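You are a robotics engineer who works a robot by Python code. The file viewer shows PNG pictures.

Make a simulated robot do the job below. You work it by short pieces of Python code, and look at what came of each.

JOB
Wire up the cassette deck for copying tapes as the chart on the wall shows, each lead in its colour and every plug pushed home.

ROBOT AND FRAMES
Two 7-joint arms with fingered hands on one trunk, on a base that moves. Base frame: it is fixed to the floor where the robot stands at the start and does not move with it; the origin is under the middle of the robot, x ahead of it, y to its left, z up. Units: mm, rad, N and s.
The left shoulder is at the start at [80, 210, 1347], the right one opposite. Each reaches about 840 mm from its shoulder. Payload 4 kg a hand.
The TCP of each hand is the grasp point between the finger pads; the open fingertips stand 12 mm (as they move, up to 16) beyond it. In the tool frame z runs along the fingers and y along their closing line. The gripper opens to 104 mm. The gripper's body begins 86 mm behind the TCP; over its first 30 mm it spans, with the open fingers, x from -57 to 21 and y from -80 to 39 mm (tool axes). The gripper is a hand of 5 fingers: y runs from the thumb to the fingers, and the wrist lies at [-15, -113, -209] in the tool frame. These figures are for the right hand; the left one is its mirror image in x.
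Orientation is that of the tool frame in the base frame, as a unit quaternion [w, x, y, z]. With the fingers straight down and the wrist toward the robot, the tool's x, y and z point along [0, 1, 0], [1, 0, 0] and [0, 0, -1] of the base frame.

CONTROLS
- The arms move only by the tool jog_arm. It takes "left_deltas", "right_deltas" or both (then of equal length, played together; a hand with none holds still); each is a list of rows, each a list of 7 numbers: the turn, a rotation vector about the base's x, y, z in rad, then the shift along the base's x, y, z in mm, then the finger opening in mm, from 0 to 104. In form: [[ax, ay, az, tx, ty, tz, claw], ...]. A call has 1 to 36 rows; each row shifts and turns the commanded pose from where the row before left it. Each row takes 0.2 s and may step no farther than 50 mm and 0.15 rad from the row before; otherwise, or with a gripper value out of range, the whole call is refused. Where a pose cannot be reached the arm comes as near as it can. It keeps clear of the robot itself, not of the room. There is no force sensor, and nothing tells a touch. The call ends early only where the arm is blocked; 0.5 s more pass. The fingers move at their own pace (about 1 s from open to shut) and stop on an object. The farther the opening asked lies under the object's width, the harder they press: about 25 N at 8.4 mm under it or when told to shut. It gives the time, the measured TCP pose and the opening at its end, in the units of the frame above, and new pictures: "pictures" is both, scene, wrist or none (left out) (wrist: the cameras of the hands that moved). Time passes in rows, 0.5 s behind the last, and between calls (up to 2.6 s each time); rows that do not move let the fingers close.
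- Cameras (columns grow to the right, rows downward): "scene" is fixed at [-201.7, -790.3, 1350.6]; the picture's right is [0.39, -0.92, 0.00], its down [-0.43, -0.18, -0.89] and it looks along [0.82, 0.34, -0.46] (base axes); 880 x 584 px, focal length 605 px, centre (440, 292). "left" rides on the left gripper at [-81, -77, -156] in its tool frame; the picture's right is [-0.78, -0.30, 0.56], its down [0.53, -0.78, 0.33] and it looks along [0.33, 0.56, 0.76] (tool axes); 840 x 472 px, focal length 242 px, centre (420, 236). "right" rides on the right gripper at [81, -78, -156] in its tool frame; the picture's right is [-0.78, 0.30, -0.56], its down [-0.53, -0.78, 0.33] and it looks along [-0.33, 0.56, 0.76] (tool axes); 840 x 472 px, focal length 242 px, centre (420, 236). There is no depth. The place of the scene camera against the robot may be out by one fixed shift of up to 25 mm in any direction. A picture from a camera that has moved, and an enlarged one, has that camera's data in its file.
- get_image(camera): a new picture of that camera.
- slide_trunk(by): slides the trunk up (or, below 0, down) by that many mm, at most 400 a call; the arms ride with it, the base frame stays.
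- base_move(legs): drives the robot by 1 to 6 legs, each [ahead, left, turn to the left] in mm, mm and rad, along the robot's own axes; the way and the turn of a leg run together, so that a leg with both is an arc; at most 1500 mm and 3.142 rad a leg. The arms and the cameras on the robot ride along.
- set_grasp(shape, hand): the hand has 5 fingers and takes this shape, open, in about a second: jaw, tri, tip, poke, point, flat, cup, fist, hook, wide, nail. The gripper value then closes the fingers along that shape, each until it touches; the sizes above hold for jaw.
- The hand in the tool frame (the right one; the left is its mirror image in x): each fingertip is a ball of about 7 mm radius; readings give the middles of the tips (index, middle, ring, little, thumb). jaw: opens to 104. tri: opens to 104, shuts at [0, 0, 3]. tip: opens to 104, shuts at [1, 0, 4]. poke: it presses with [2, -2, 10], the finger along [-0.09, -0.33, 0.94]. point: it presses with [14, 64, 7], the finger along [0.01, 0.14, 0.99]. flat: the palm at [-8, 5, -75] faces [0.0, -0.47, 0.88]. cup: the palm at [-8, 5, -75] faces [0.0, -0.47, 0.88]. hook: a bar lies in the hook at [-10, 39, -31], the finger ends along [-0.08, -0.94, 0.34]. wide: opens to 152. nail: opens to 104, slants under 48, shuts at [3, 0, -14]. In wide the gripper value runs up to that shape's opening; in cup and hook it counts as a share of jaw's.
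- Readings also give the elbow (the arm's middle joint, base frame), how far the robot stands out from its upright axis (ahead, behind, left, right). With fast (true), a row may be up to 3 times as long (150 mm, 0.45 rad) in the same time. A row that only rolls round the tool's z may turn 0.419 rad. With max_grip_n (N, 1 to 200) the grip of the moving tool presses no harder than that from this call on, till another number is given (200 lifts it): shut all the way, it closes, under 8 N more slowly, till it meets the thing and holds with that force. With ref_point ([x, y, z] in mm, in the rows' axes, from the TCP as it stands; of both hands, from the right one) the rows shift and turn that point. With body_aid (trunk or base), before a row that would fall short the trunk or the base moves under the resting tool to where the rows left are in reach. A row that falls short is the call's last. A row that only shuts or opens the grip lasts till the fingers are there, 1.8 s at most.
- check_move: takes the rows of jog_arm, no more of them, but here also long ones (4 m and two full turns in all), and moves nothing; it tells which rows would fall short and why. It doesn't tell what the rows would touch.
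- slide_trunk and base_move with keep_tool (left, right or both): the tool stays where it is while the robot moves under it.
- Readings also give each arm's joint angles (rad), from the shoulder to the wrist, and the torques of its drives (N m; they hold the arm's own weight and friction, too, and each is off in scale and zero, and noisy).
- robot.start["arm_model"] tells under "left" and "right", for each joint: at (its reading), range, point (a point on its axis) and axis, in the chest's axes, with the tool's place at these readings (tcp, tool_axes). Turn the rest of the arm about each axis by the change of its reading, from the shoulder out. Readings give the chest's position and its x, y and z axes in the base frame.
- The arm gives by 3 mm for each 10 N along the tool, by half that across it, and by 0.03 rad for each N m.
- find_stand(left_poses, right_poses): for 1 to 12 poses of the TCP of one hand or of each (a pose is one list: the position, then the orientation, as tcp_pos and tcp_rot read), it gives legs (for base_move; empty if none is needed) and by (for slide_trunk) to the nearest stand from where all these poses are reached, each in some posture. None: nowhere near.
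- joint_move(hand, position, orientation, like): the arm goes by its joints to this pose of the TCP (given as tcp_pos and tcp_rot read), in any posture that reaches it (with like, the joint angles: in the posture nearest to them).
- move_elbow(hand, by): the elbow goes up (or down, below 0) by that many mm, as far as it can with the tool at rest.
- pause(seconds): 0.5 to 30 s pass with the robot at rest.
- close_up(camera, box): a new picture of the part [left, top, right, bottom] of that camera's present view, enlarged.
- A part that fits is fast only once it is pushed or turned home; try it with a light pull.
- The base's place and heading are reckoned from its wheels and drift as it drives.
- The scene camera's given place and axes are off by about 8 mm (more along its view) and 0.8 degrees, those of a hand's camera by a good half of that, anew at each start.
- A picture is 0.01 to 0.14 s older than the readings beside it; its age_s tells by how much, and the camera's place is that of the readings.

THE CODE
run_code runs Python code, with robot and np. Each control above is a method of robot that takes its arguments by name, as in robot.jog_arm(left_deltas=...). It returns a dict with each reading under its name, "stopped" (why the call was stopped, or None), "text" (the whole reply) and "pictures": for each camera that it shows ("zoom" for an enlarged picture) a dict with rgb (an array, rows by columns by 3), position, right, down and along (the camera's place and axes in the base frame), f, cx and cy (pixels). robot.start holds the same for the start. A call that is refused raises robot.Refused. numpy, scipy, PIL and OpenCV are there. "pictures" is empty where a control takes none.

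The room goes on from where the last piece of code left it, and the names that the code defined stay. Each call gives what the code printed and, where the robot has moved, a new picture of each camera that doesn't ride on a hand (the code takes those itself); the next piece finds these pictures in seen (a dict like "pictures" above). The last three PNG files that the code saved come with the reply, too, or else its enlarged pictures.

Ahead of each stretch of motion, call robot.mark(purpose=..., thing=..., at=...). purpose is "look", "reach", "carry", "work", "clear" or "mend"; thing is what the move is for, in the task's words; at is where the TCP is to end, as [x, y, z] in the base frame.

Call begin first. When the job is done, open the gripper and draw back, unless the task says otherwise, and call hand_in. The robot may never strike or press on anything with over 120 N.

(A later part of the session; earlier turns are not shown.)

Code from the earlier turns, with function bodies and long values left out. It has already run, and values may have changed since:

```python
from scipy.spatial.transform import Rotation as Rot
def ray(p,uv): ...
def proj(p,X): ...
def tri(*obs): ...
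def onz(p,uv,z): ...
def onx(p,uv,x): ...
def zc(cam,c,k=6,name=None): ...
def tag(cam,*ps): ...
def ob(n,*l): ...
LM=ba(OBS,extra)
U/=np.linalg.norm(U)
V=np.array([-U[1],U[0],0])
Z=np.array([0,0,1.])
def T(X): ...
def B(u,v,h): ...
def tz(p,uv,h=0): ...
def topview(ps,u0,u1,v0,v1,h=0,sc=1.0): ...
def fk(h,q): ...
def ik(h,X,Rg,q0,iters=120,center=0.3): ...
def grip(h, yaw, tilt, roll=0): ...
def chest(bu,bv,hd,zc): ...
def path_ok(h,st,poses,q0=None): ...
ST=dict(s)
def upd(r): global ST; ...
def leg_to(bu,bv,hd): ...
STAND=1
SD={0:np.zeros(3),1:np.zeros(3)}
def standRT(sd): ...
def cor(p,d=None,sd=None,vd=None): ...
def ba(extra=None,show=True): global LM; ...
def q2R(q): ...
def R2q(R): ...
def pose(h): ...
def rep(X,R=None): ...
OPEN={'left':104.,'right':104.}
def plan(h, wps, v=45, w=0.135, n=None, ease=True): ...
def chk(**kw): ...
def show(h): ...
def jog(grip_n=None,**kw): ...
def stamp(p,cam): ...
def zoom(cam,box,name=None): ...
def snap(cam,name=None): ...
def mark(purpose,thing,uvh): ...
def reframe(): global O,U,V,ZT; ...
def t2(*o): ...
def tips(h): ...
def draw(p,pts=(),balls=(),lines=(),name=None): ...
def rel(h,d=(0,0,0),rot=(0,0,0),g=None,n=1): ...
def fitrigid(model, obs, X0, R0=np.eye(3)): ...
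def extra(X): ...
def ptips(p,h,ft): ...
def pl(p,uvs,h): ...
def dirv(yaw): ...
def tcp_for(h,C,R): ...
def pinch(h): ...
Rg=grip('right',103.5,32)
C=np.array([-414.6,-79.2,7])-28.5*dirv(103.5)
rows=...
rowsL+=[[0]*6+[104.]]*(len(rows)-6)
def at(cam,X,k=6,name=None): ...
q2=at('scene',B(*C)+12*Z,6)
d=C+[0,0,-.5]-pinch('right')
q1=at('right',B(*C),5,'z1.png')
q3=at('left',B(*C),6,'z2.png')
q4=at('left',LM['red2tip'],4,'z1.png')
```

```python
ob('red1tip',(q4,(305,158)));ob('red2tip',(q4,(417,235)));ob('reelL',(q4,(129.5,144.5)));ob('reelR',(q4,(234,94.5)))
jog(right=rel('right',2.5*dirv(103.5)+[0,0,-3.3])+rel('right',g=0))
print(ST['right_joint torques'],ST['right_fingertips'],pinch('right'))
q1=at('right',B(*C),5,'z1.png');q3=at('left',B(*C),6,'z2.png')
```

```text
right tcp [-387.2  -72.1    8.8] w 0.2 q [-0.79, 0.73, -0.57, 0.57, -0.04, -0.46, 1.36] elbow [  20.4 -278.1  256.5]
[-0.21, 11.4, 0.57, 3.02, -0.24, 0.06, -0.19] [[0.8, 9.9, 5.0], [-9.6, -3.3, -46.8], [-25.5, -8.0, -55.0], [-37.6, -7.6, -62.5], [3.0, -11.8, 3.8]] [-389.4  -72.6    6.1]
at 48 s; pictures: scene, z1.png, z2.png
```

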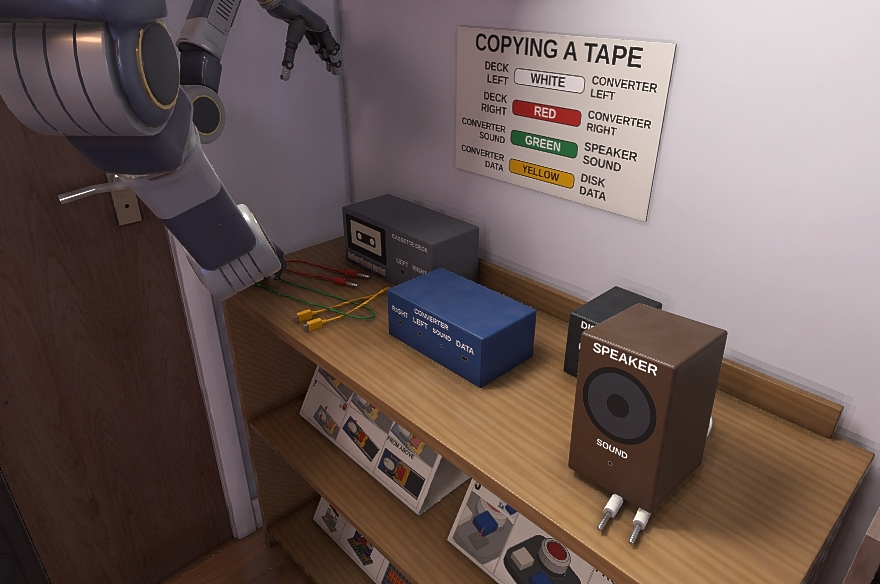

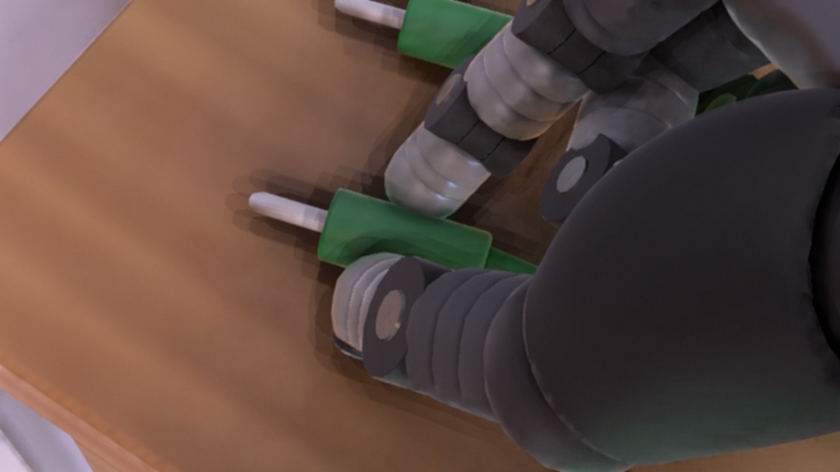

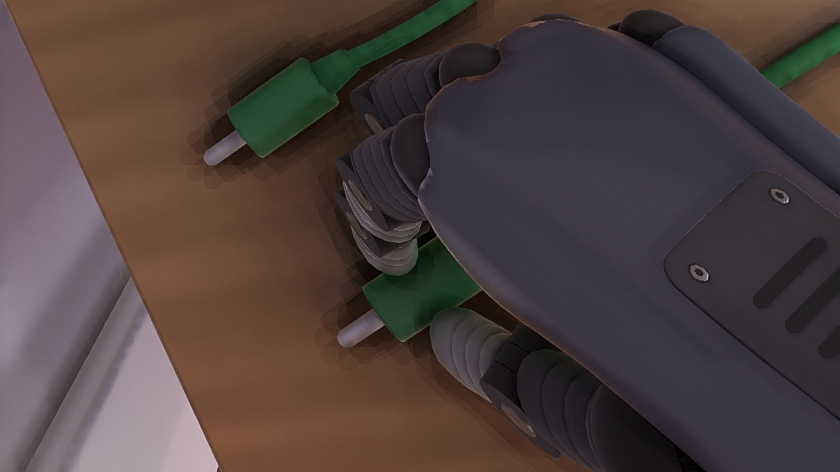

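```python
mark('carry','green lead',(-380,-72,45))
jog(right=rel('right',(0,0,16),n=2)+rel('right',(4,0,20),n=2))
print(ST['right_joint torques'],ST['right_fingertips'],pinch('right'))
Cn=pinch('right')
q1=at('right',B(*Cn),5,'z1.png');q3=at('left',B(*Cn),6,'z2.png')
```

```text
right tcp [-383.4  -72.9   40.2] w 0.2 q [-0.74, 0.69, -0.57, 0.76, -0.01, -0.59, 1.3] elbow [  33.6 -279.7  251.6]
[-0.59, 14.17, 1.39, 4.87, -0.26, 0.87, -0.05] [[2.2, 4.3, 3.7], [-9.2, -4.1, -49.9], [-23.8, -7.6, -58.5], [-35.9, -8.1, -64.0], [-0.1, -4.4, 2.7]] [-385.6  -73.4   37.5]
at 50 s; pictures: scene, z1.png, z2.png
```

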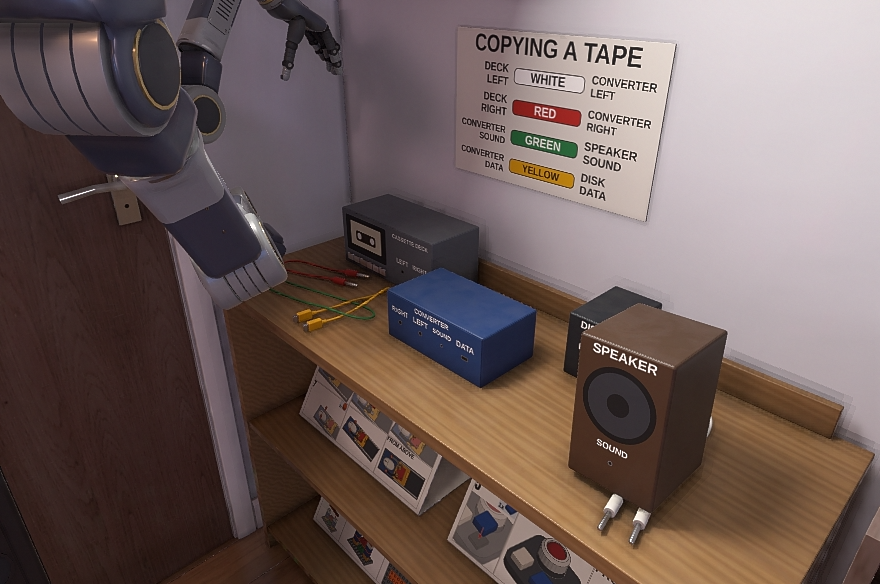

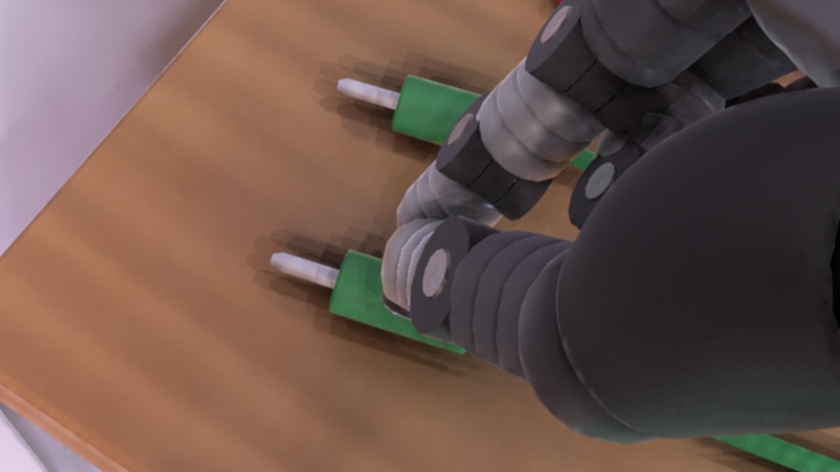

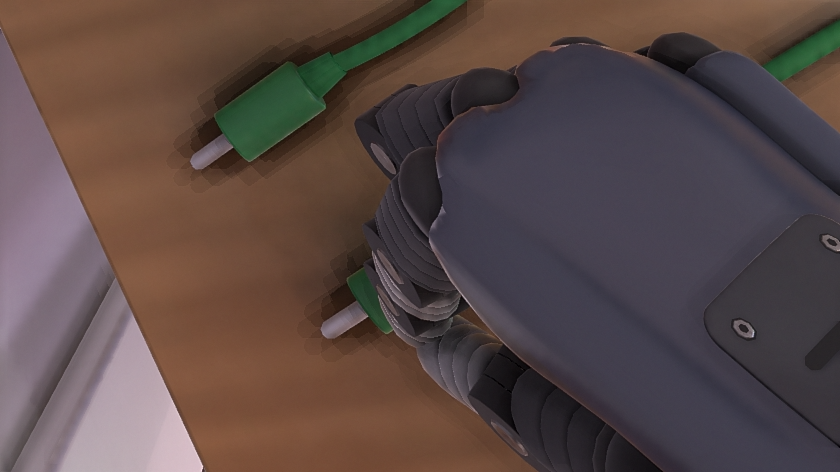

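```python
print('tip',t2((q1,(271,260)),(q3,(322,334))),'front',t2((q1,(340,281)),(q3,(366,303))))
print(ST['right_joint torques'])
mark('mend','green lead',(-386,-72,1))
d=np.array([-388.5,-72.6,-1.5])-pinch('right');print(d)
jog(right=rel('right',d*.25,g=24)+rel('right',d*.35,g=24)+rel('right',d*.22,g=24)+rel('right',d*.12,g=24)+rel('right',d*.06,g=24))
print(ST['right_joint torques'],ST['right_fingertips'],pinch('right'))
q1=at('right',B(*C),5,'z1.png');q3=at('left',B(*C),6,'z2.png')
```

```text
tip (array([-413.8,  -78.9,    5. ]), [0.7, 0.7]) front (array([-400.4,  -75.3,    4.7]), [0.4, 0.4])
[-0.59, 14.17, 1.39, 4.87, -0.26, 0.87, -0.05]
[ -2.9   0.8 -39. ]
right tcp [-387.5  -71.1    7.8] w 24.0 q [-0.79, 0.73, -0.55, 0.56, -0.04, -0.45, 1.35] elbow [  19.7 -278.   259.9]
[-0.69, 10.37, 0.16, 2.4, -0.22, -0.04, -0.23] [[-0.1, 17.7, 4.7], [-8.5, -3.7, -46.7], [-25.7, -7.6, -56.1], [-35.8, -8.4, -62.5], [1.0, -19.0, 3.2]] [-389.7  -71.7    5.1]
at 51 s; pictures: scene, z1.png, z2.png
```

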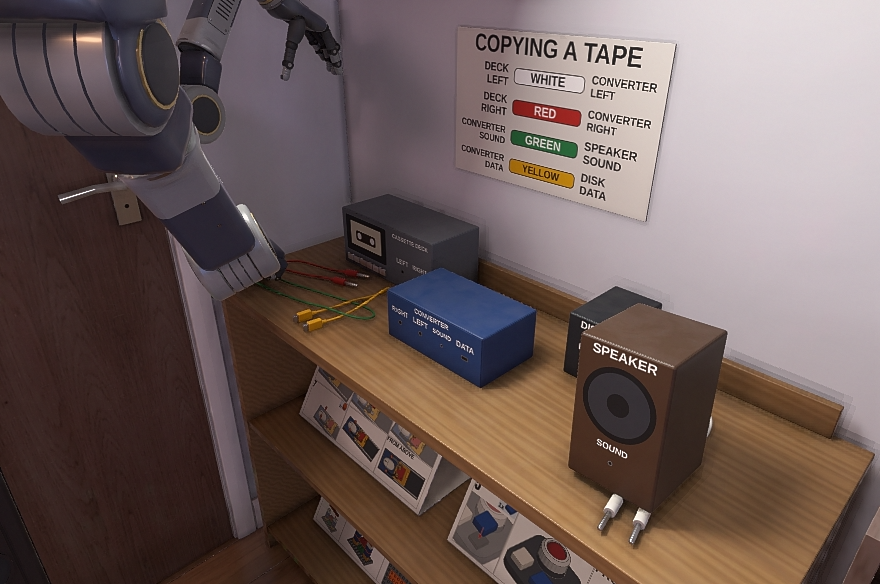

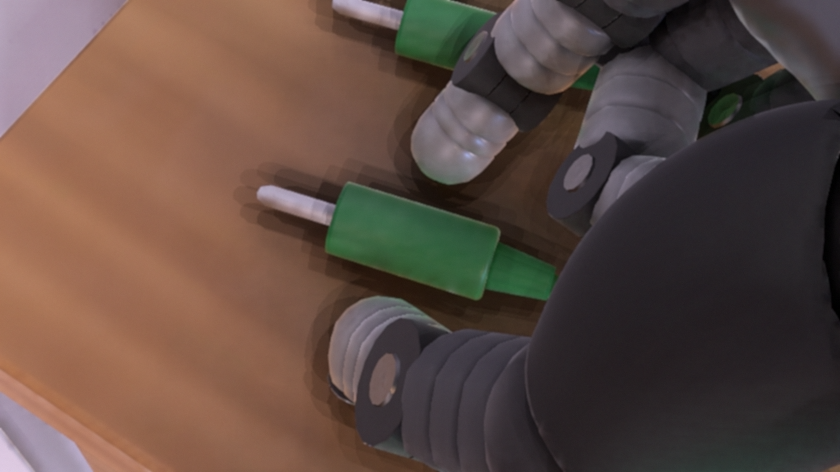

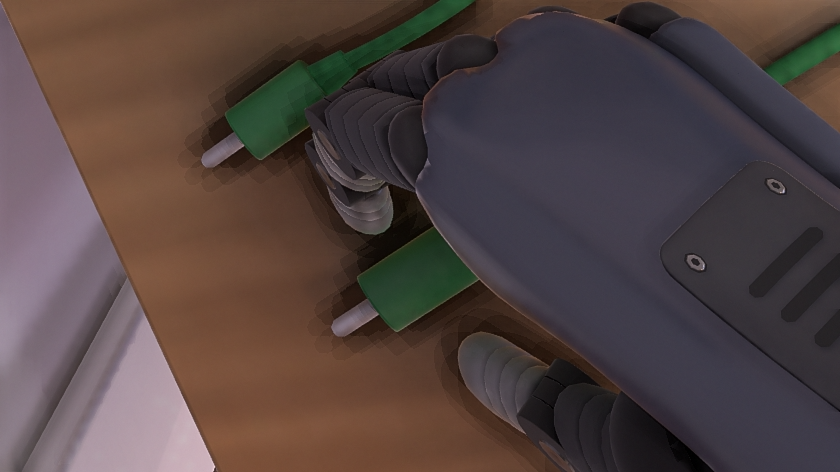

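```python
print('tip',t2((q1,(258,194)),(q3,(333,331))))
print('front',t2((q1,(336,217)),(q3,(378,305))))
print('index',t2((q1,(453,145)),(q3,(363,202))))
print('thumb',t2((q1,(376,343)),(q3,(493,367))))
print([T(x) for x in tips('right')[[0,4]]])
q1b=at('right',B(*C)+[0,0,0],6);draw(q1b,balls=tips('right')[[0,4]],name='z1.png')
q3b=zoom('left',[570,400,620,460]);draw(q3b,balls=tips('right')[[0,4]],name='z2.png');
```

```text
tip (array([-413.6,  -79. ,    4. ]), [0.1, 0.1])
front (array([-400.2,  -76.1,    5. ]), [0.3, 0.3])
index (array([-390.4,  -55.8,    7.6]), [0.1, 0.1])
thumb (array([-382.6,  -91.2,    7.4]), [0.9, 0.9])
[array([-394.1,  -54.5,    3.8]), array([-385.4,  -90.2,    5.5])]
at 51 s; pictures: z1.png, z2.png
```

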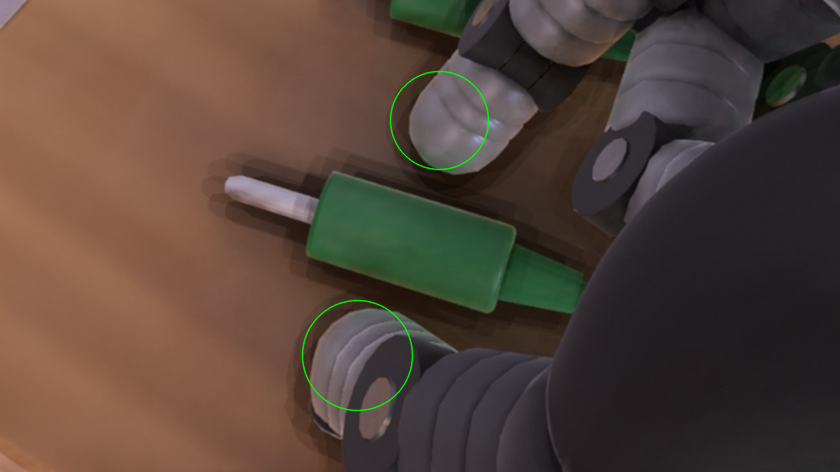

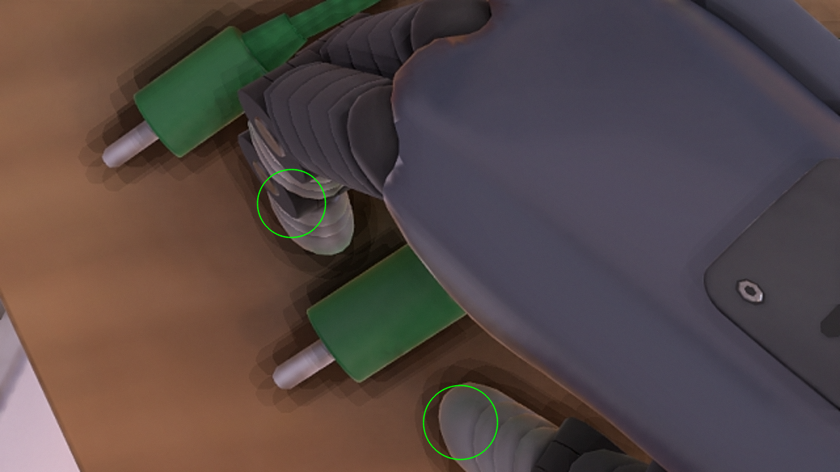

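```python
jog(right=rel('right',(0,0,2.5))+rel('right',g=0),grip_n=6)
print(ST['right_joint torques'],ST['right_fingertips'],pinch('right'),ST['time_s'])
q1=at('right',B(*C),6,'z1.png');q3=zoom('left',[570,400,620,460],'z2.png')
```

```text
right tcp [-387.9  -71.1    7.5] w 7.5 q [-0.79, 0.72, -0.55, 0.57, -0.05, -0.45, 1.36] elbow [  17.1 -278.3  258. ]
[-0.2, 12.04, 0.87, 3.42, -0.36, 0.28, -0.11] [[1.0, 10.0, 4.2], [-7.7, -3.1, -51.5], [-24.6, -7.8, -59.8], [-35.6, -6.8, -65.5], [2.0, -11.0, 2.6]] [-390.2  -71.6    4.8] 52.8
at 53 s; pictures: scene, z1.png, z2.png
```

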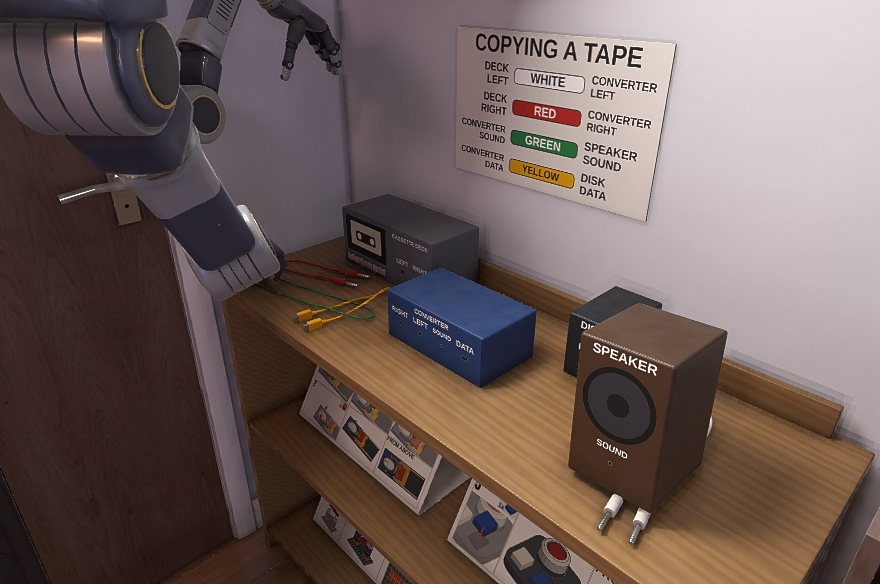

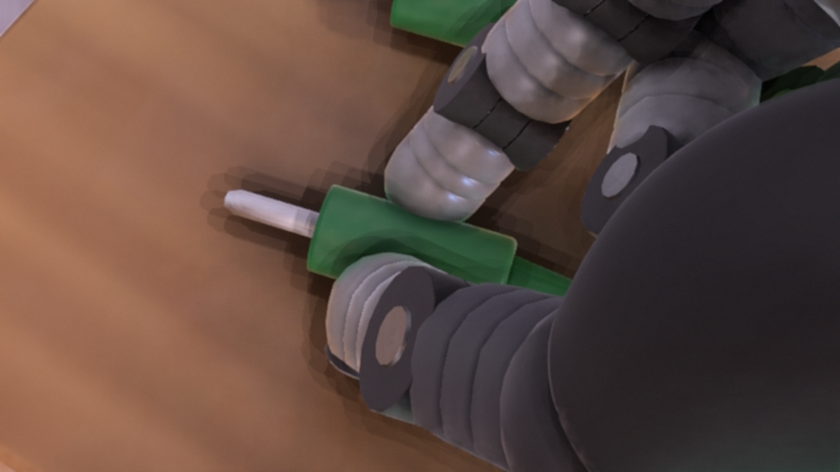

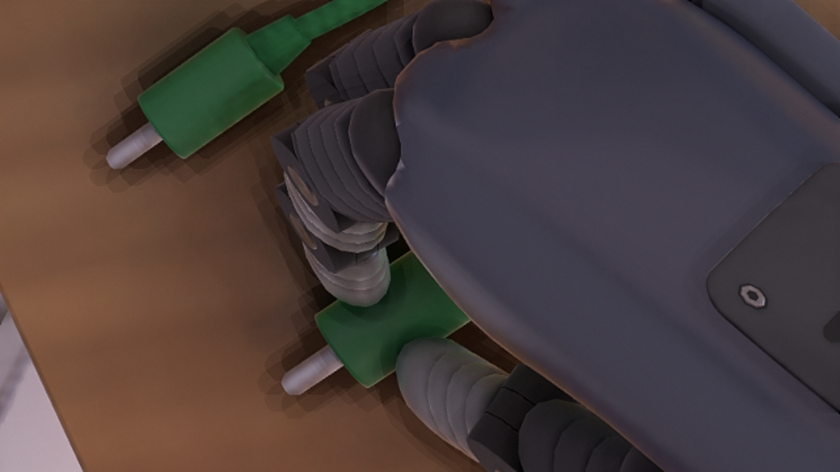

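```python
mark('carry','green lead',(-388,-72,28))
jog(right=rel('right',(0,0,24),n=3))
print(ST['right_joint torques'],ST['right_fingertips'],pinch('right'),ST['time_s'])
q1=at('right',B(*pinch('right')),6,'z1.png');q3=zoom('left',[570,405,620,465],'z2.png')
```

```text
right tcp [-385.3  -71.5   28.7] w 6.7 q [-0.75, 0.71, -0.59, 0.69, -0.01, -0.55, 1.33] elbow [  29.5 -274.6  253.5]
[-0.63, 14.38, 1.37, 4.8, -0.28, 0.87, -0.04] [[1.0, 10.0, 4.2], [-8.2, -2.8, -54.5], [-25.5, -5.8, -62.1], [-37.1, -7.3, -66.9], [1.4, -10.7, 3.1]] [-387.5  -72.    26. ] 53.8
at 54 s; pictures: scene, z1.png, z2.png
```

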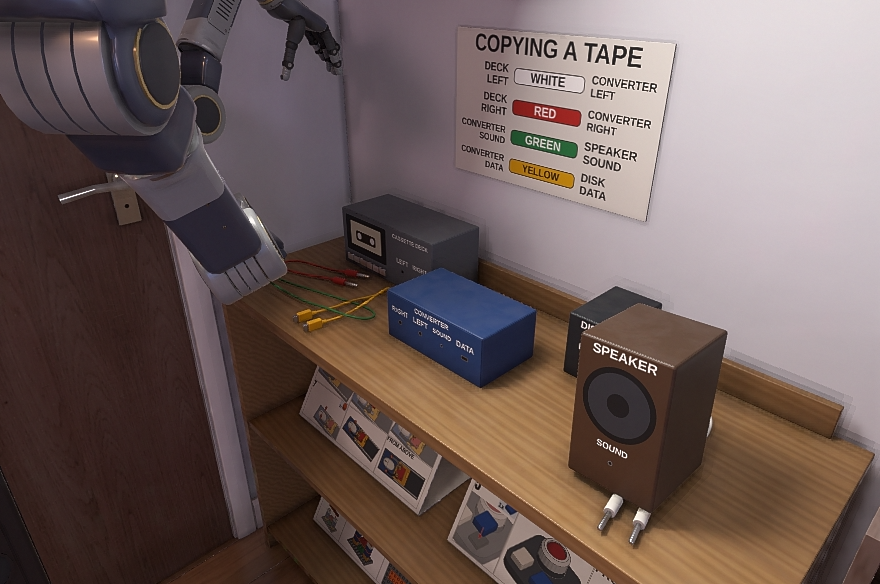

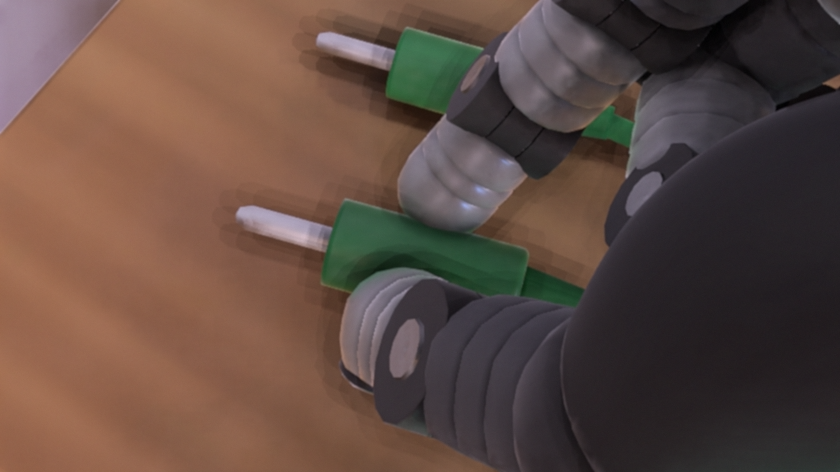

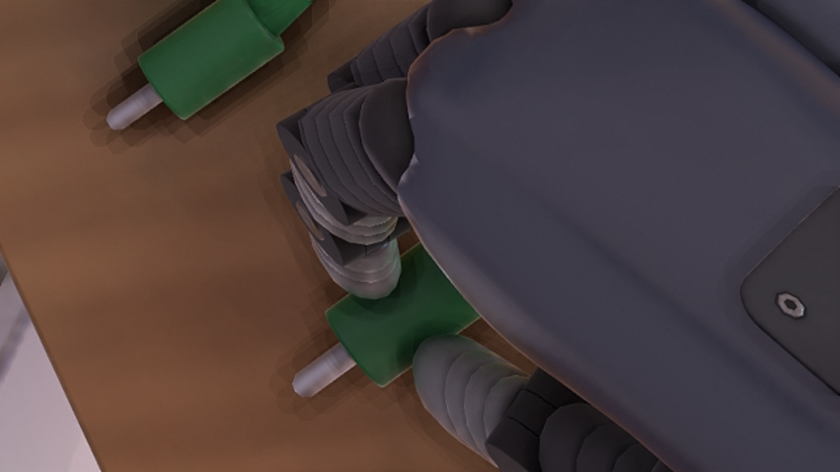

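```python
tipw,e=tri((cor(q1),(237,215)),(cor(q3),(295,391)));frw,e2=tri((cor(q1),(333,241)),(cor(q3),(353,351)))
print(T(tipw),e,T(frw),e2)
print('index',t2((q1,(446,185)),(q3,(364,263))),'thumb',t2((q1,(395,320)),(q3,(453,373))))
print('g1',t2((q1,(317,41)),(q3,(108,125))))
X,R=pose('right');print('tool',R.T@(tipw-X),R.T@(frw-X))
```

```text
[-410.7  -81.2   22.4] [0.3, 0.3] [-397.4  -77.6   22.8] [0.3, 0.3]
index (array([-387.1,  -65. ,   29. ]), [0.7, 0.7]) thumb (array([-383.6,  -83.2,   24. ]), [0.9, 0.9])
g1 (array([-424.5,  -40.5,    1.6]), [0.3, 0.3])
tool [19.5 -3.4 19.7] [ 8.1 -3.1 12. ]
at 54 s; pictures: none, as the robot has not moved
```

```python
TIP=np.array([19.5,-3.4,19.7])
def tcp_tip(tip_uvh,R,TIP): return T(B(*tip_uvh)-R@TIP)
Ri=grip('right',0,32)
goal=tcp_tip((99.5,-15,41),Ri,TIP);print(goal)
rows=plan('right',[((-350,-70,70),grip('right',98,32),None,.7),((-170,-55,100),grip('right',65,32),None),((20,-60,75),grip('right',20,32),None),(goal+[-8,-12,6],Ri,None),(goal,Ri,None,.4)],v=42)
print(len(rows));mark('carry','green lead',goal)
jog(right=rows)
print(ST['right_fingertips'],pinch('right'),ST['time_s'])
q1=at('right',LM['cS']-12*V,5,'z1.png');q2=at('scene',LM['cS']-12*V,6,'z2.png');snap('left','z3.png');
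```

```text
[102.9 -42.   47.4]
17
right tcp [104.1 -41.6  49.4] w 0.0 q [-0.33, 0.05, -0.25, 1.54, -0.81, -1.57, 2.34] elbow [ 153.7 -416.6  192.7]
[[0.4, 6.9, 4.0], [-7.4, -4.1, -48.3], [-24.8, -7.0, -56.3], [-36.6, -9.1, -61.9], [0.2, -7.2, 3.0]] [104.1 -39.3  46.6] 57.7
at 58 s; pictures: scene, z1.png, z2.png, z3.png
```

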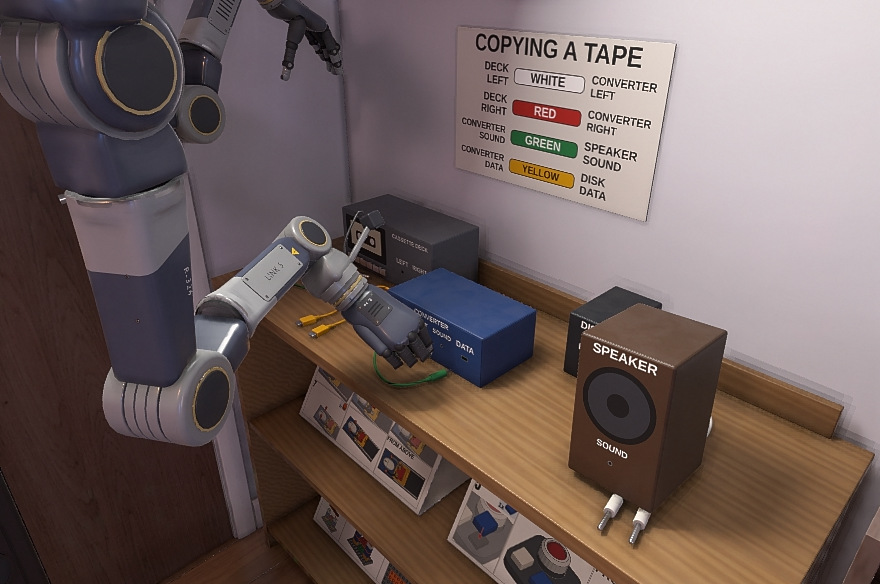

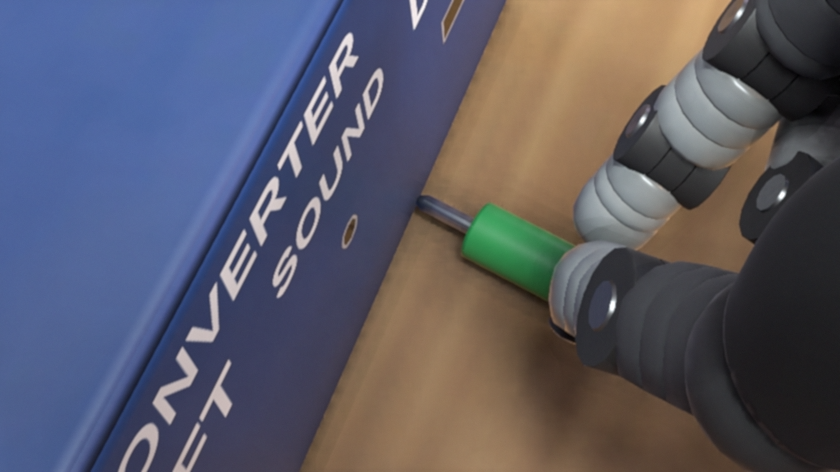

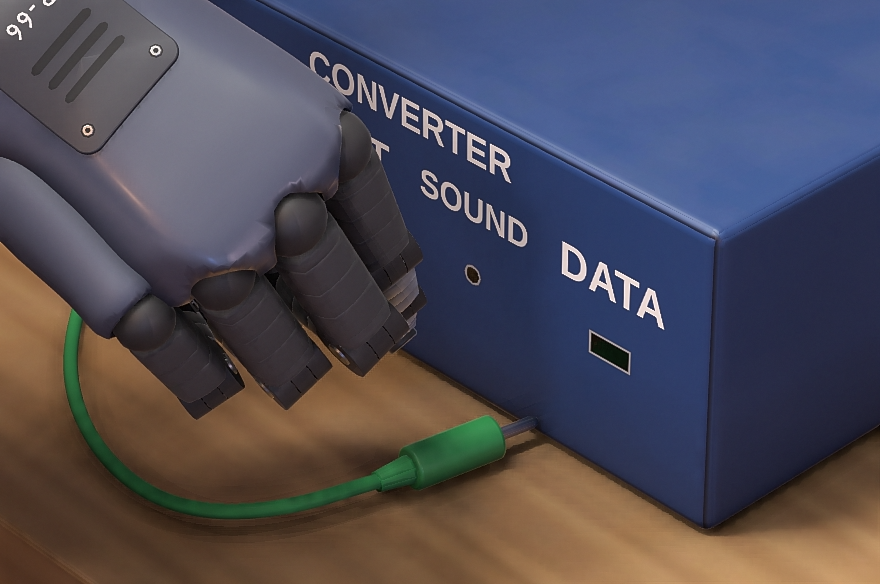

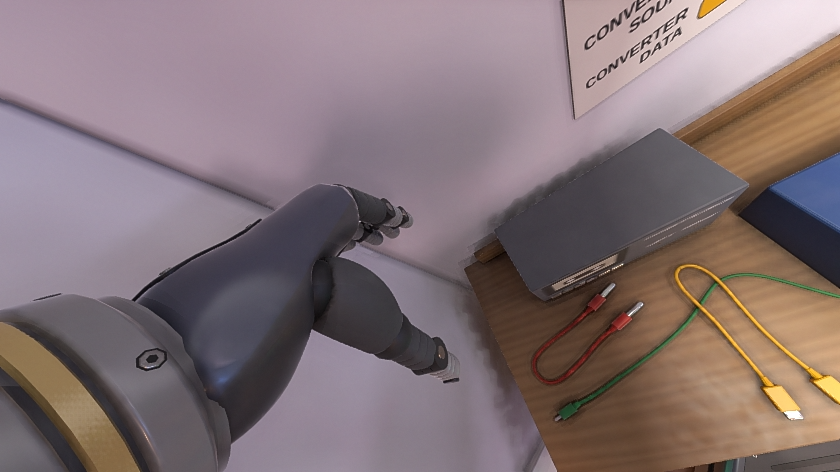

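```python
print(t2((q1,(418,202)),(q2,(535,422))),t2((q1,(473,231)),(q2,(497,437))))
pl(q2,[(535,422),(497,437),(410,468),(378,480)],5.5)
mark('mend','green lead',(108,-30,45))
r=upd(robot.set_grasp(shape='nail',hand='right'));OPEN['right']=104.;print(ST['right_fingertips'],ST['right_gripper_width'])
Rn=grip('right',0,20)
rows=plan('right',[((106,-34,34),Rn,22)]);jog(right=rows+[[0]*6+[22.]])
print(ST['right_fingertips'],ST['right_joint torques'])
q1=at('right',pose('right')[0],4,'z1.png');q2=at('scene',pose('right')[0],6);draw(q2,balls=tips('right'),name='z2.png');q3=zc('left',(770,370),4,'z3.png')
```

```text
(array([121.6,   0.5,   3.9]), [0.9, 0.9]) (array([119.4, -11.8,   3.9]), [1.3, 1.3])
[[123.2, 0.0, 5.5], [121.2, -12.0, 5.5], [115.6, -37.8, 5.5], [113.8, -47.3, 5.5]] len [0.0, 12.1, 38.6, 48.2] yaw -11.3
[[-0.1, 57.4, 2.6], [-7.9, -4.2, -46.8], [-24.8, -7.0, -56.3], [-36.5, -8.3, -62.2], [0.1, -58.3, 1.7]] 90.8
right tcp [102.7 -35.2  32.5] w 37.5 q [-0.31, 0.18, -0.22, 1.43, -0.68, -1.66, 2.17] elbow [ 141.6 -381.6  195.5]
[[1.6, 24.4, -13.6], [-7.9, -4.2, -46.8], [-24.8, -7.0, -56.3], [-36.5, -8.3, -62.2], [2.1, -22.6, -14.8]] [-0.2, 7.1, 0.22, 4.41, -1.02, -0.04, 0.0]
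at 60 s; pictures: scene, z1.png, z2.png, z3.png
```

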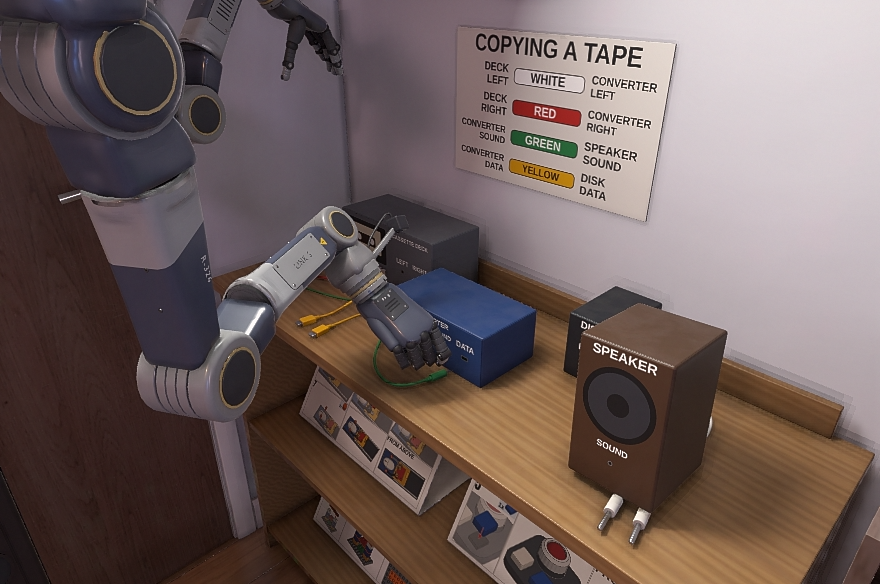

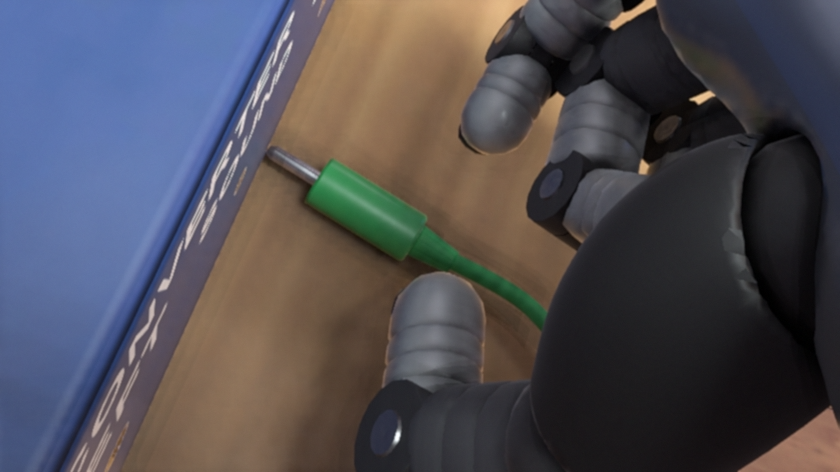

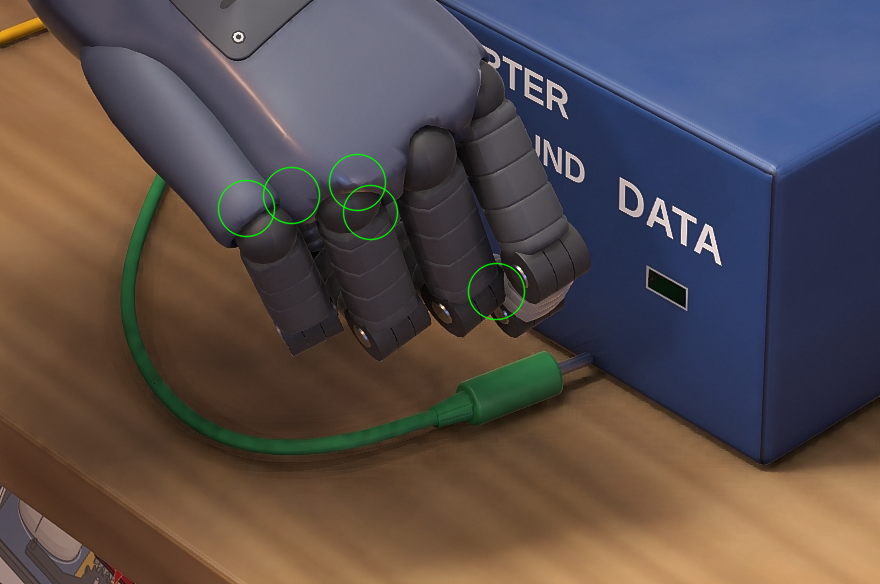

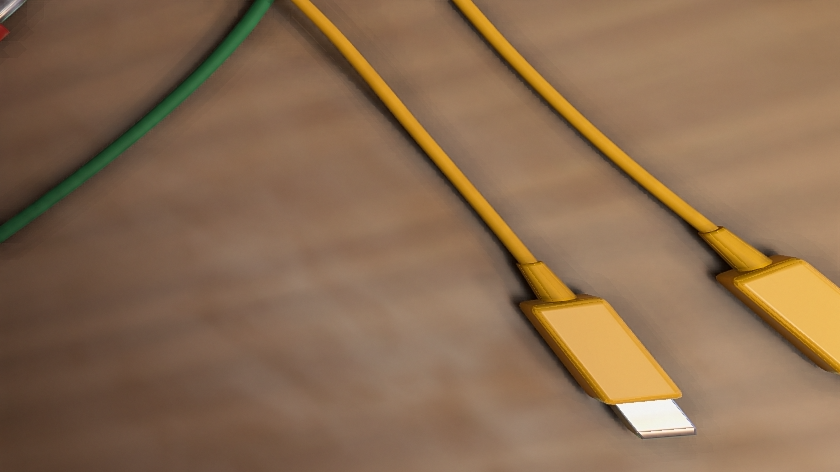

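```python
def intool(p,uv,h,axis,val):
    X,R=p['pose'][h];o,d=ray(cor(p),uv);o=R.T@(o-X);d=R.T@d;return o+d*(val-o[axis])/d[axis]
for n,uv,x in [('index PIP',(521,277),-5),('index DIP',(503,312),-5),('middle PIP',(441,310),-18),('ring PIP',(363,338),-35),('little PIP',(283,333),-51)]:
    print(n,intool(q2,uv,'right',0,x))
print('mid DIP',intool(q1,(552,183),'right',0,-2),'thumb IP',intool(q1,(386,432),'right',0,9),'index DIP',intool(q1,(503,32),'right',0,9))
print('index tip',intool(q1,(497,118),'right',0,2),'thumb tip',intool(q1,(438,320),'right',0,2))
print(q1['pose']['right'][0],q1.get('age_s'))
q1=at('right',pose('right')[0],4,'z1.png')
print('index tip',intool(q1,(497,118),'right',0,2),'thumb tip',intool(q1,(438,320),'right',0,2))
```

```text
index PIP [ -5.   49.3 -41.6]
index DIP [ -5.   35.3 -19.7]
middle PIP [-18.   29.9 -30.1]
ring PIP [-35.   19.1 -29.8]
little PIP [-51.   12.6 -43.7]
mid DIP [ -2.    3.4 -36.2] thumb IP [  9.  -43.5 -26.8] index DIP [  9.   35.3 -23.4]
index tip [  2.   20.7 -18.9] thumb tip [  2.  -21.4 -19.8]
[ 494.9 -481.3  836.8] 0.104
index tip [  2.   20.6 -18.8] thumb tip [  2.  -21.5 -19.7]
at 60 s; pictures: z1.png
```

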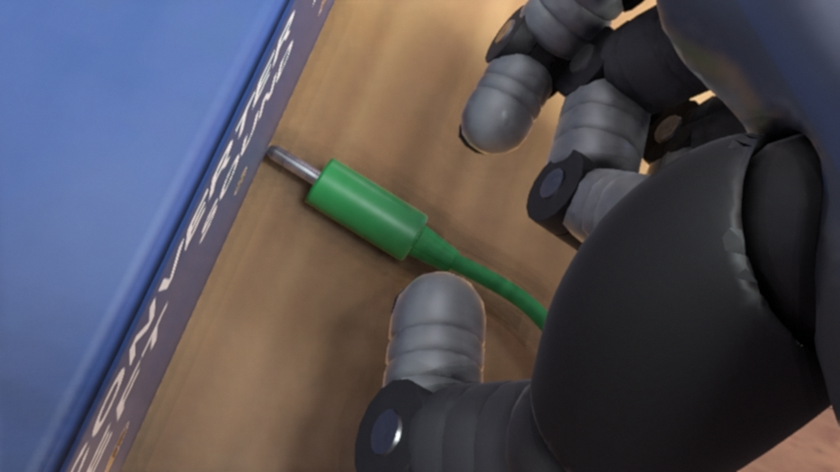

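```python
PC={'right':np.array([-.5,-.3,-14.]),'left':np.array([.5,-.3,-14.])}
P=pl(q1,[(268,151),(317,180),(417,237),(457,265)],4.5)
yaw=float(np.degrees(np.arctan2(-(P[0]-P[2])[0],(P[0]-P[2])[1])));print(yaw)
C=P[1]-14.5*dirv(yaw);Rn=grip('right',yaw,18)
mark('mend','green lead',tcp_for('right',C,Rn))
print(ST['right_joint torques'])
rows=plan('right',[(tcp_for('right',[C[0],C[1],22],Rn),Rn,None),(tcp_for('right',[C[0],C[1],6],Rn),Rn,None,.5)],v=20)
jog(right=rows)
print(ST['right_joint torques'],ST['right_fingertips'],pinch('right'),C)
q1=at('right',B(*C),5,'z1.png');q2=at('scene',B(*C),6,'z2.png')
```

```text
[[120.5, 0.5, 4.5], [118.4, -12.4, 4.5], [114.6, -38.3, 4.5], [111.9, -49.0, 4.5]] len [0.0, 13.1, 39.3, 50.2] yaw -9.9
-8.669069641325084
[-0.2, 7.1, 0.22, 4.41, -1.02, -0.04, 0.0]
right tcp [120.2 -22.4  -8. ] w 22.9 q [-0.31, 0.29, -0.18, 1.18, -0.64, -1.64, 2.32] elbow [ 130.6 -351.8  196.2]
[-0.59, 7.99, -0.08, 4.69, -0.95, -0.34, 0.03] [[2.6, 19.3, -13.9], [-9.3, -4.5, -47.0], [-24.8, -7.0, -56.3], [-36.5, -8.3, -62.2], [2.3, -19.3, -15.0]] [119.  -27.1   5.1] [116.2 -26.7   4.5]
at 62 s; pictures: scene, z1.png, z2.png
```

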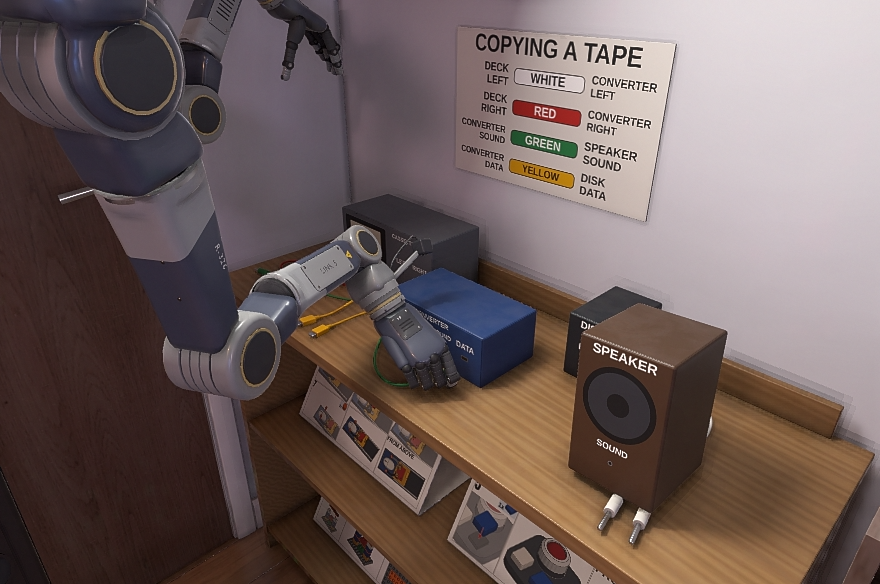

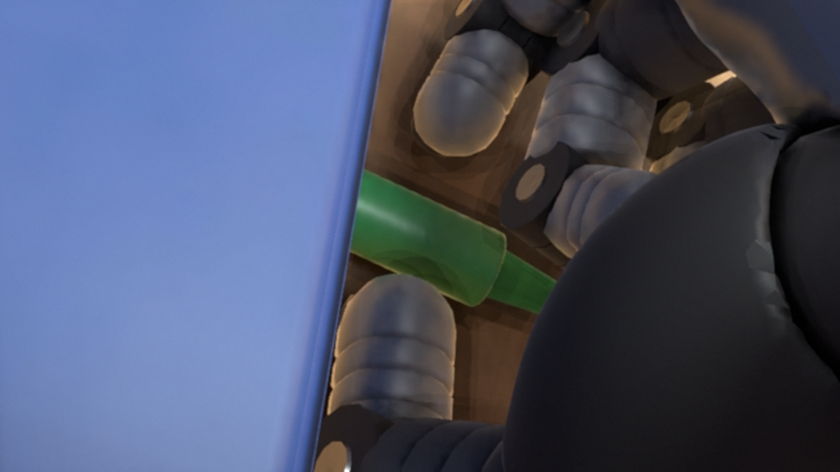

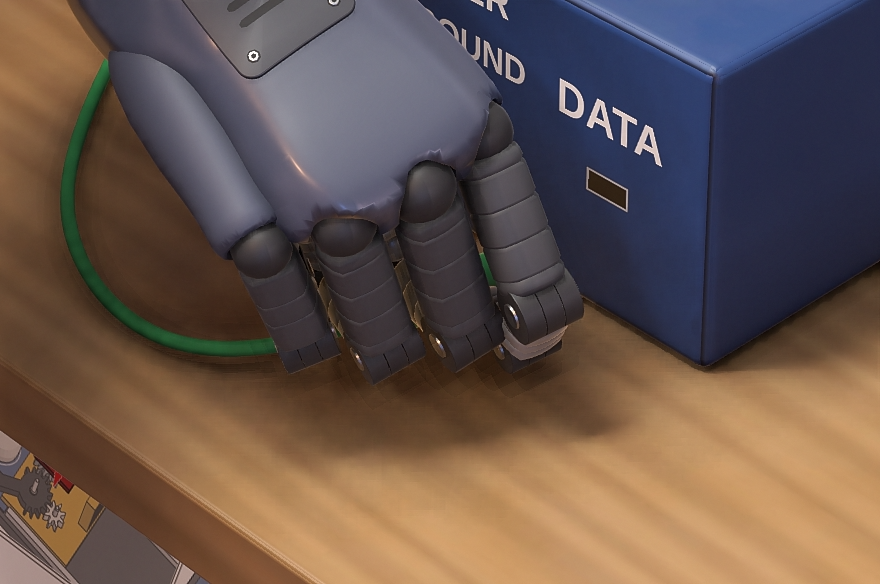

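```python
CMD={h:list(pose(h)) for h in ('left','right')};CMD['right'][0]=CMD['right'][0]-1.2*U+.4*Z
LOG=[]
_jog0=jog
def jog(grip_n=None,free=True,**kw):
    r=_jog0(grip_n=grip_n,**kw);S_=standRT(SD[STAND])[0]
    for h,rows in kw.items():
        for row in rows:
            CMD[h][0]=CMD[h][0]+S_@np.array(row[3:6]);CMD[h][1]=Rot.from_rotvec(S_@np.array(row[:3])).as_matrix()@CMD[h][1]
        X,R=pose(h);e=X-CMD[h][0];w=Rot.from_matrix(R@CMD[h][1].T).as_rotvec()
        print('  err',np.array([e@U,e@V,e[2]]),np.degrees([w@U,w@V,w[2]]),'tau',ST[h+'_joint torques'],'t',ST['time_s'])
        LOG.append((h,free,np.array(ST[h+'_joint angles']),np.array(ST[h+'_joint torques'])))
        k=1. if r['stopped'] else (.25 if free else 0)
        CMD[h][0]=CMD[h][0]+k*e;CMD[h][1]=Rot.from_rotvec(k*w).as_matrix()@CMD[h][1]
    return r
_plan0=plan;_pose0=pose
def plan(h,wps,**kw):
    global pose
    pose=lambda hh:CMD[hh]
    try: return _plan0(h,wps,**kw)
    finally: pose=_pose0
jog(right=rel('right',(-1.2,0,-2.5))+rel('right',(0,0,-1.5)),free=False);print(pinch('right'),ST['right_fingertips'])
q1=at('right',B(*C),5,'z1.png');q2=at('scene',B(*C),6,'z2.png')
```

```text
right tcp [117.3 -21.7 -10.1] w 22.9 q [-0.31, 0.29, -0.18, 1.16, -0.64, -1.63, 2.33] elbow [ 128.6 -351.7  197.7]
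  err [-0.5  0.7  1.5] [-0.   0.2  0.3] tau [-0.46, 8.29, 0.05, 4.19, -0.6, -0.24, -0.08] t 62.7
[116.2 -26.4   3. ] [[2.6, 19.3, -13.9], [-9.3, -4.5, -47.0], [-24.8, -7.0, -56.3], [-36.5, -8.3, -62.2], [2.5, -18.0, -16.5]]
at 63 s; pictures: scene, z1.png, z2.png
```

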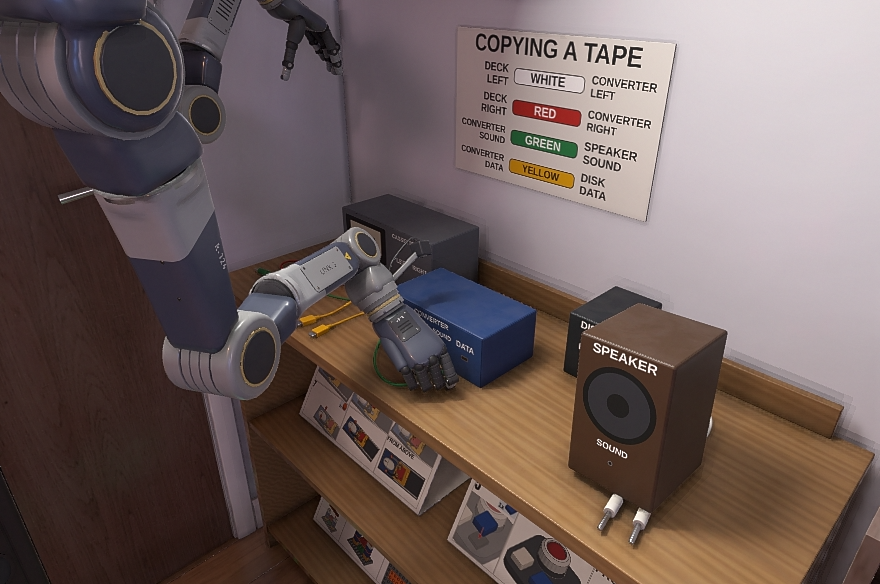

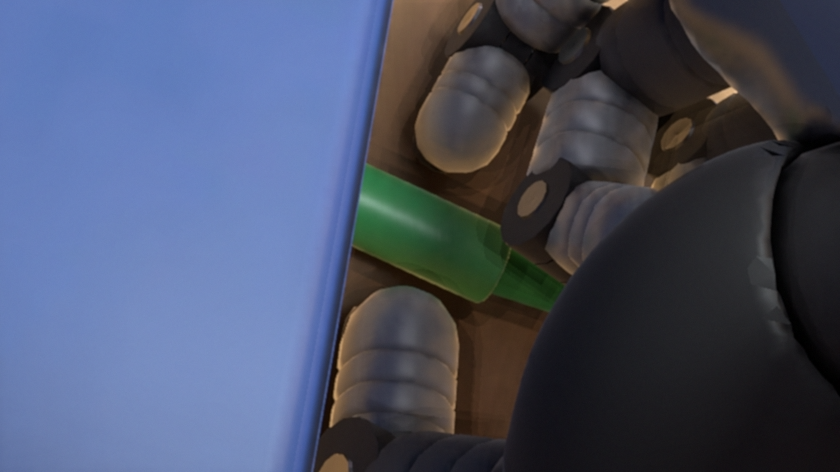

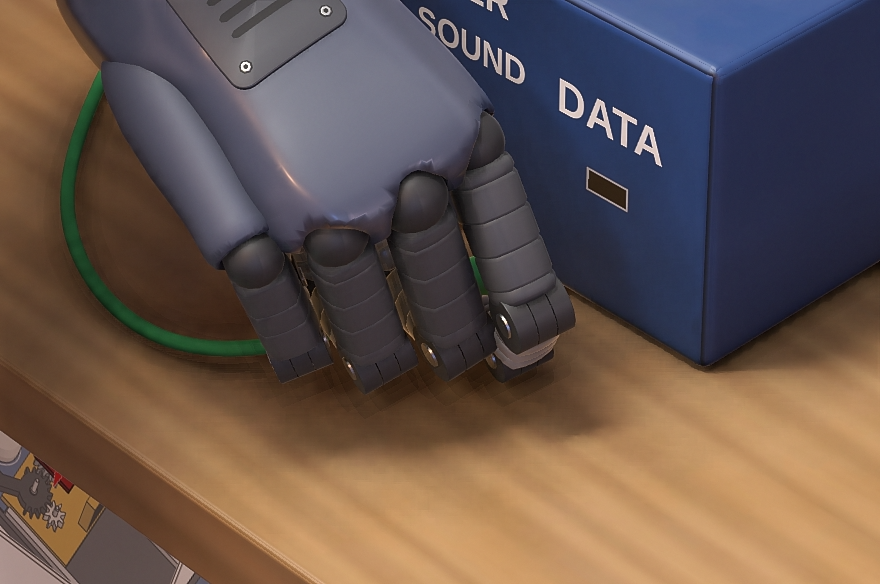

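```python
jog(right=rel('right',(0,0,-1.5))+rel('right',g=0),grip_n=5,free=False);print(pinch('right'),ST['right_fingertips'])
q1=at('right',B(*C),5,'z1.png')
if ST['right_gripper_width']>5:
    mark('carry','green lead',tcp_for('right',(110,-50,42),Rn))
    jog(right=rel('right',(0,-2,8))+rel('right',(0,-4,8))+rel('right',(0,-8,8)),free=True);print(pinch('right'),ST['right_fingertips'])
    q1=at('right',B(*pinch('right')),5,'z2.png');q2=at('scene',B(*pinch('right')),6,'z3.png')
```

```text
right tcp [115.7 -22.8 -11.6] w 7.6 q [-0.31, 0.29, -0.18, 1.16, -0.64, -1.63, 2.33] elbow [ 128.6 -351.7  197.7]
  err [-2.1 -0.4  1.5] [0.1 0.2 0.3] tau [-0.24, 7.11, 0.3, 2.96, -0.45, -0.26, -0.03] t 64.4
[114.6 -27.5   1.5] [[3.7, 9.1, -14.6], [-9.3, -4.1, -51.8], [-25.1, -6.6, -59.5], [-36.6, -7.4, -66.1], [3.3, -13.5, -16.0]]
right tcp [115.7 -34.5  11.4] w 6.8 q [-0.32, 0.25, -0.18, 1.28, -0.65, -1.7, 2.29] elbow [ 133.7 -360.   196.8]
  err [-2.1  1.9  0.5] [-0.1  0.1  0.1] tau [-0.25, 8.52, 0.18, 4.19, -0.96, -0.21, 0.05] t 65.5
[114.5 -39.2  24.5] [[3.8, 9.9, -13.5], [-8.9, -2.6, -53.8], [-25.2, -4.8, -62.4], [-36.5, -6.3, -67.1], [3.7, -13.4, -15.0]]
at 66 s; pictures: scene, z1.png, z2.png, z3.png
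```

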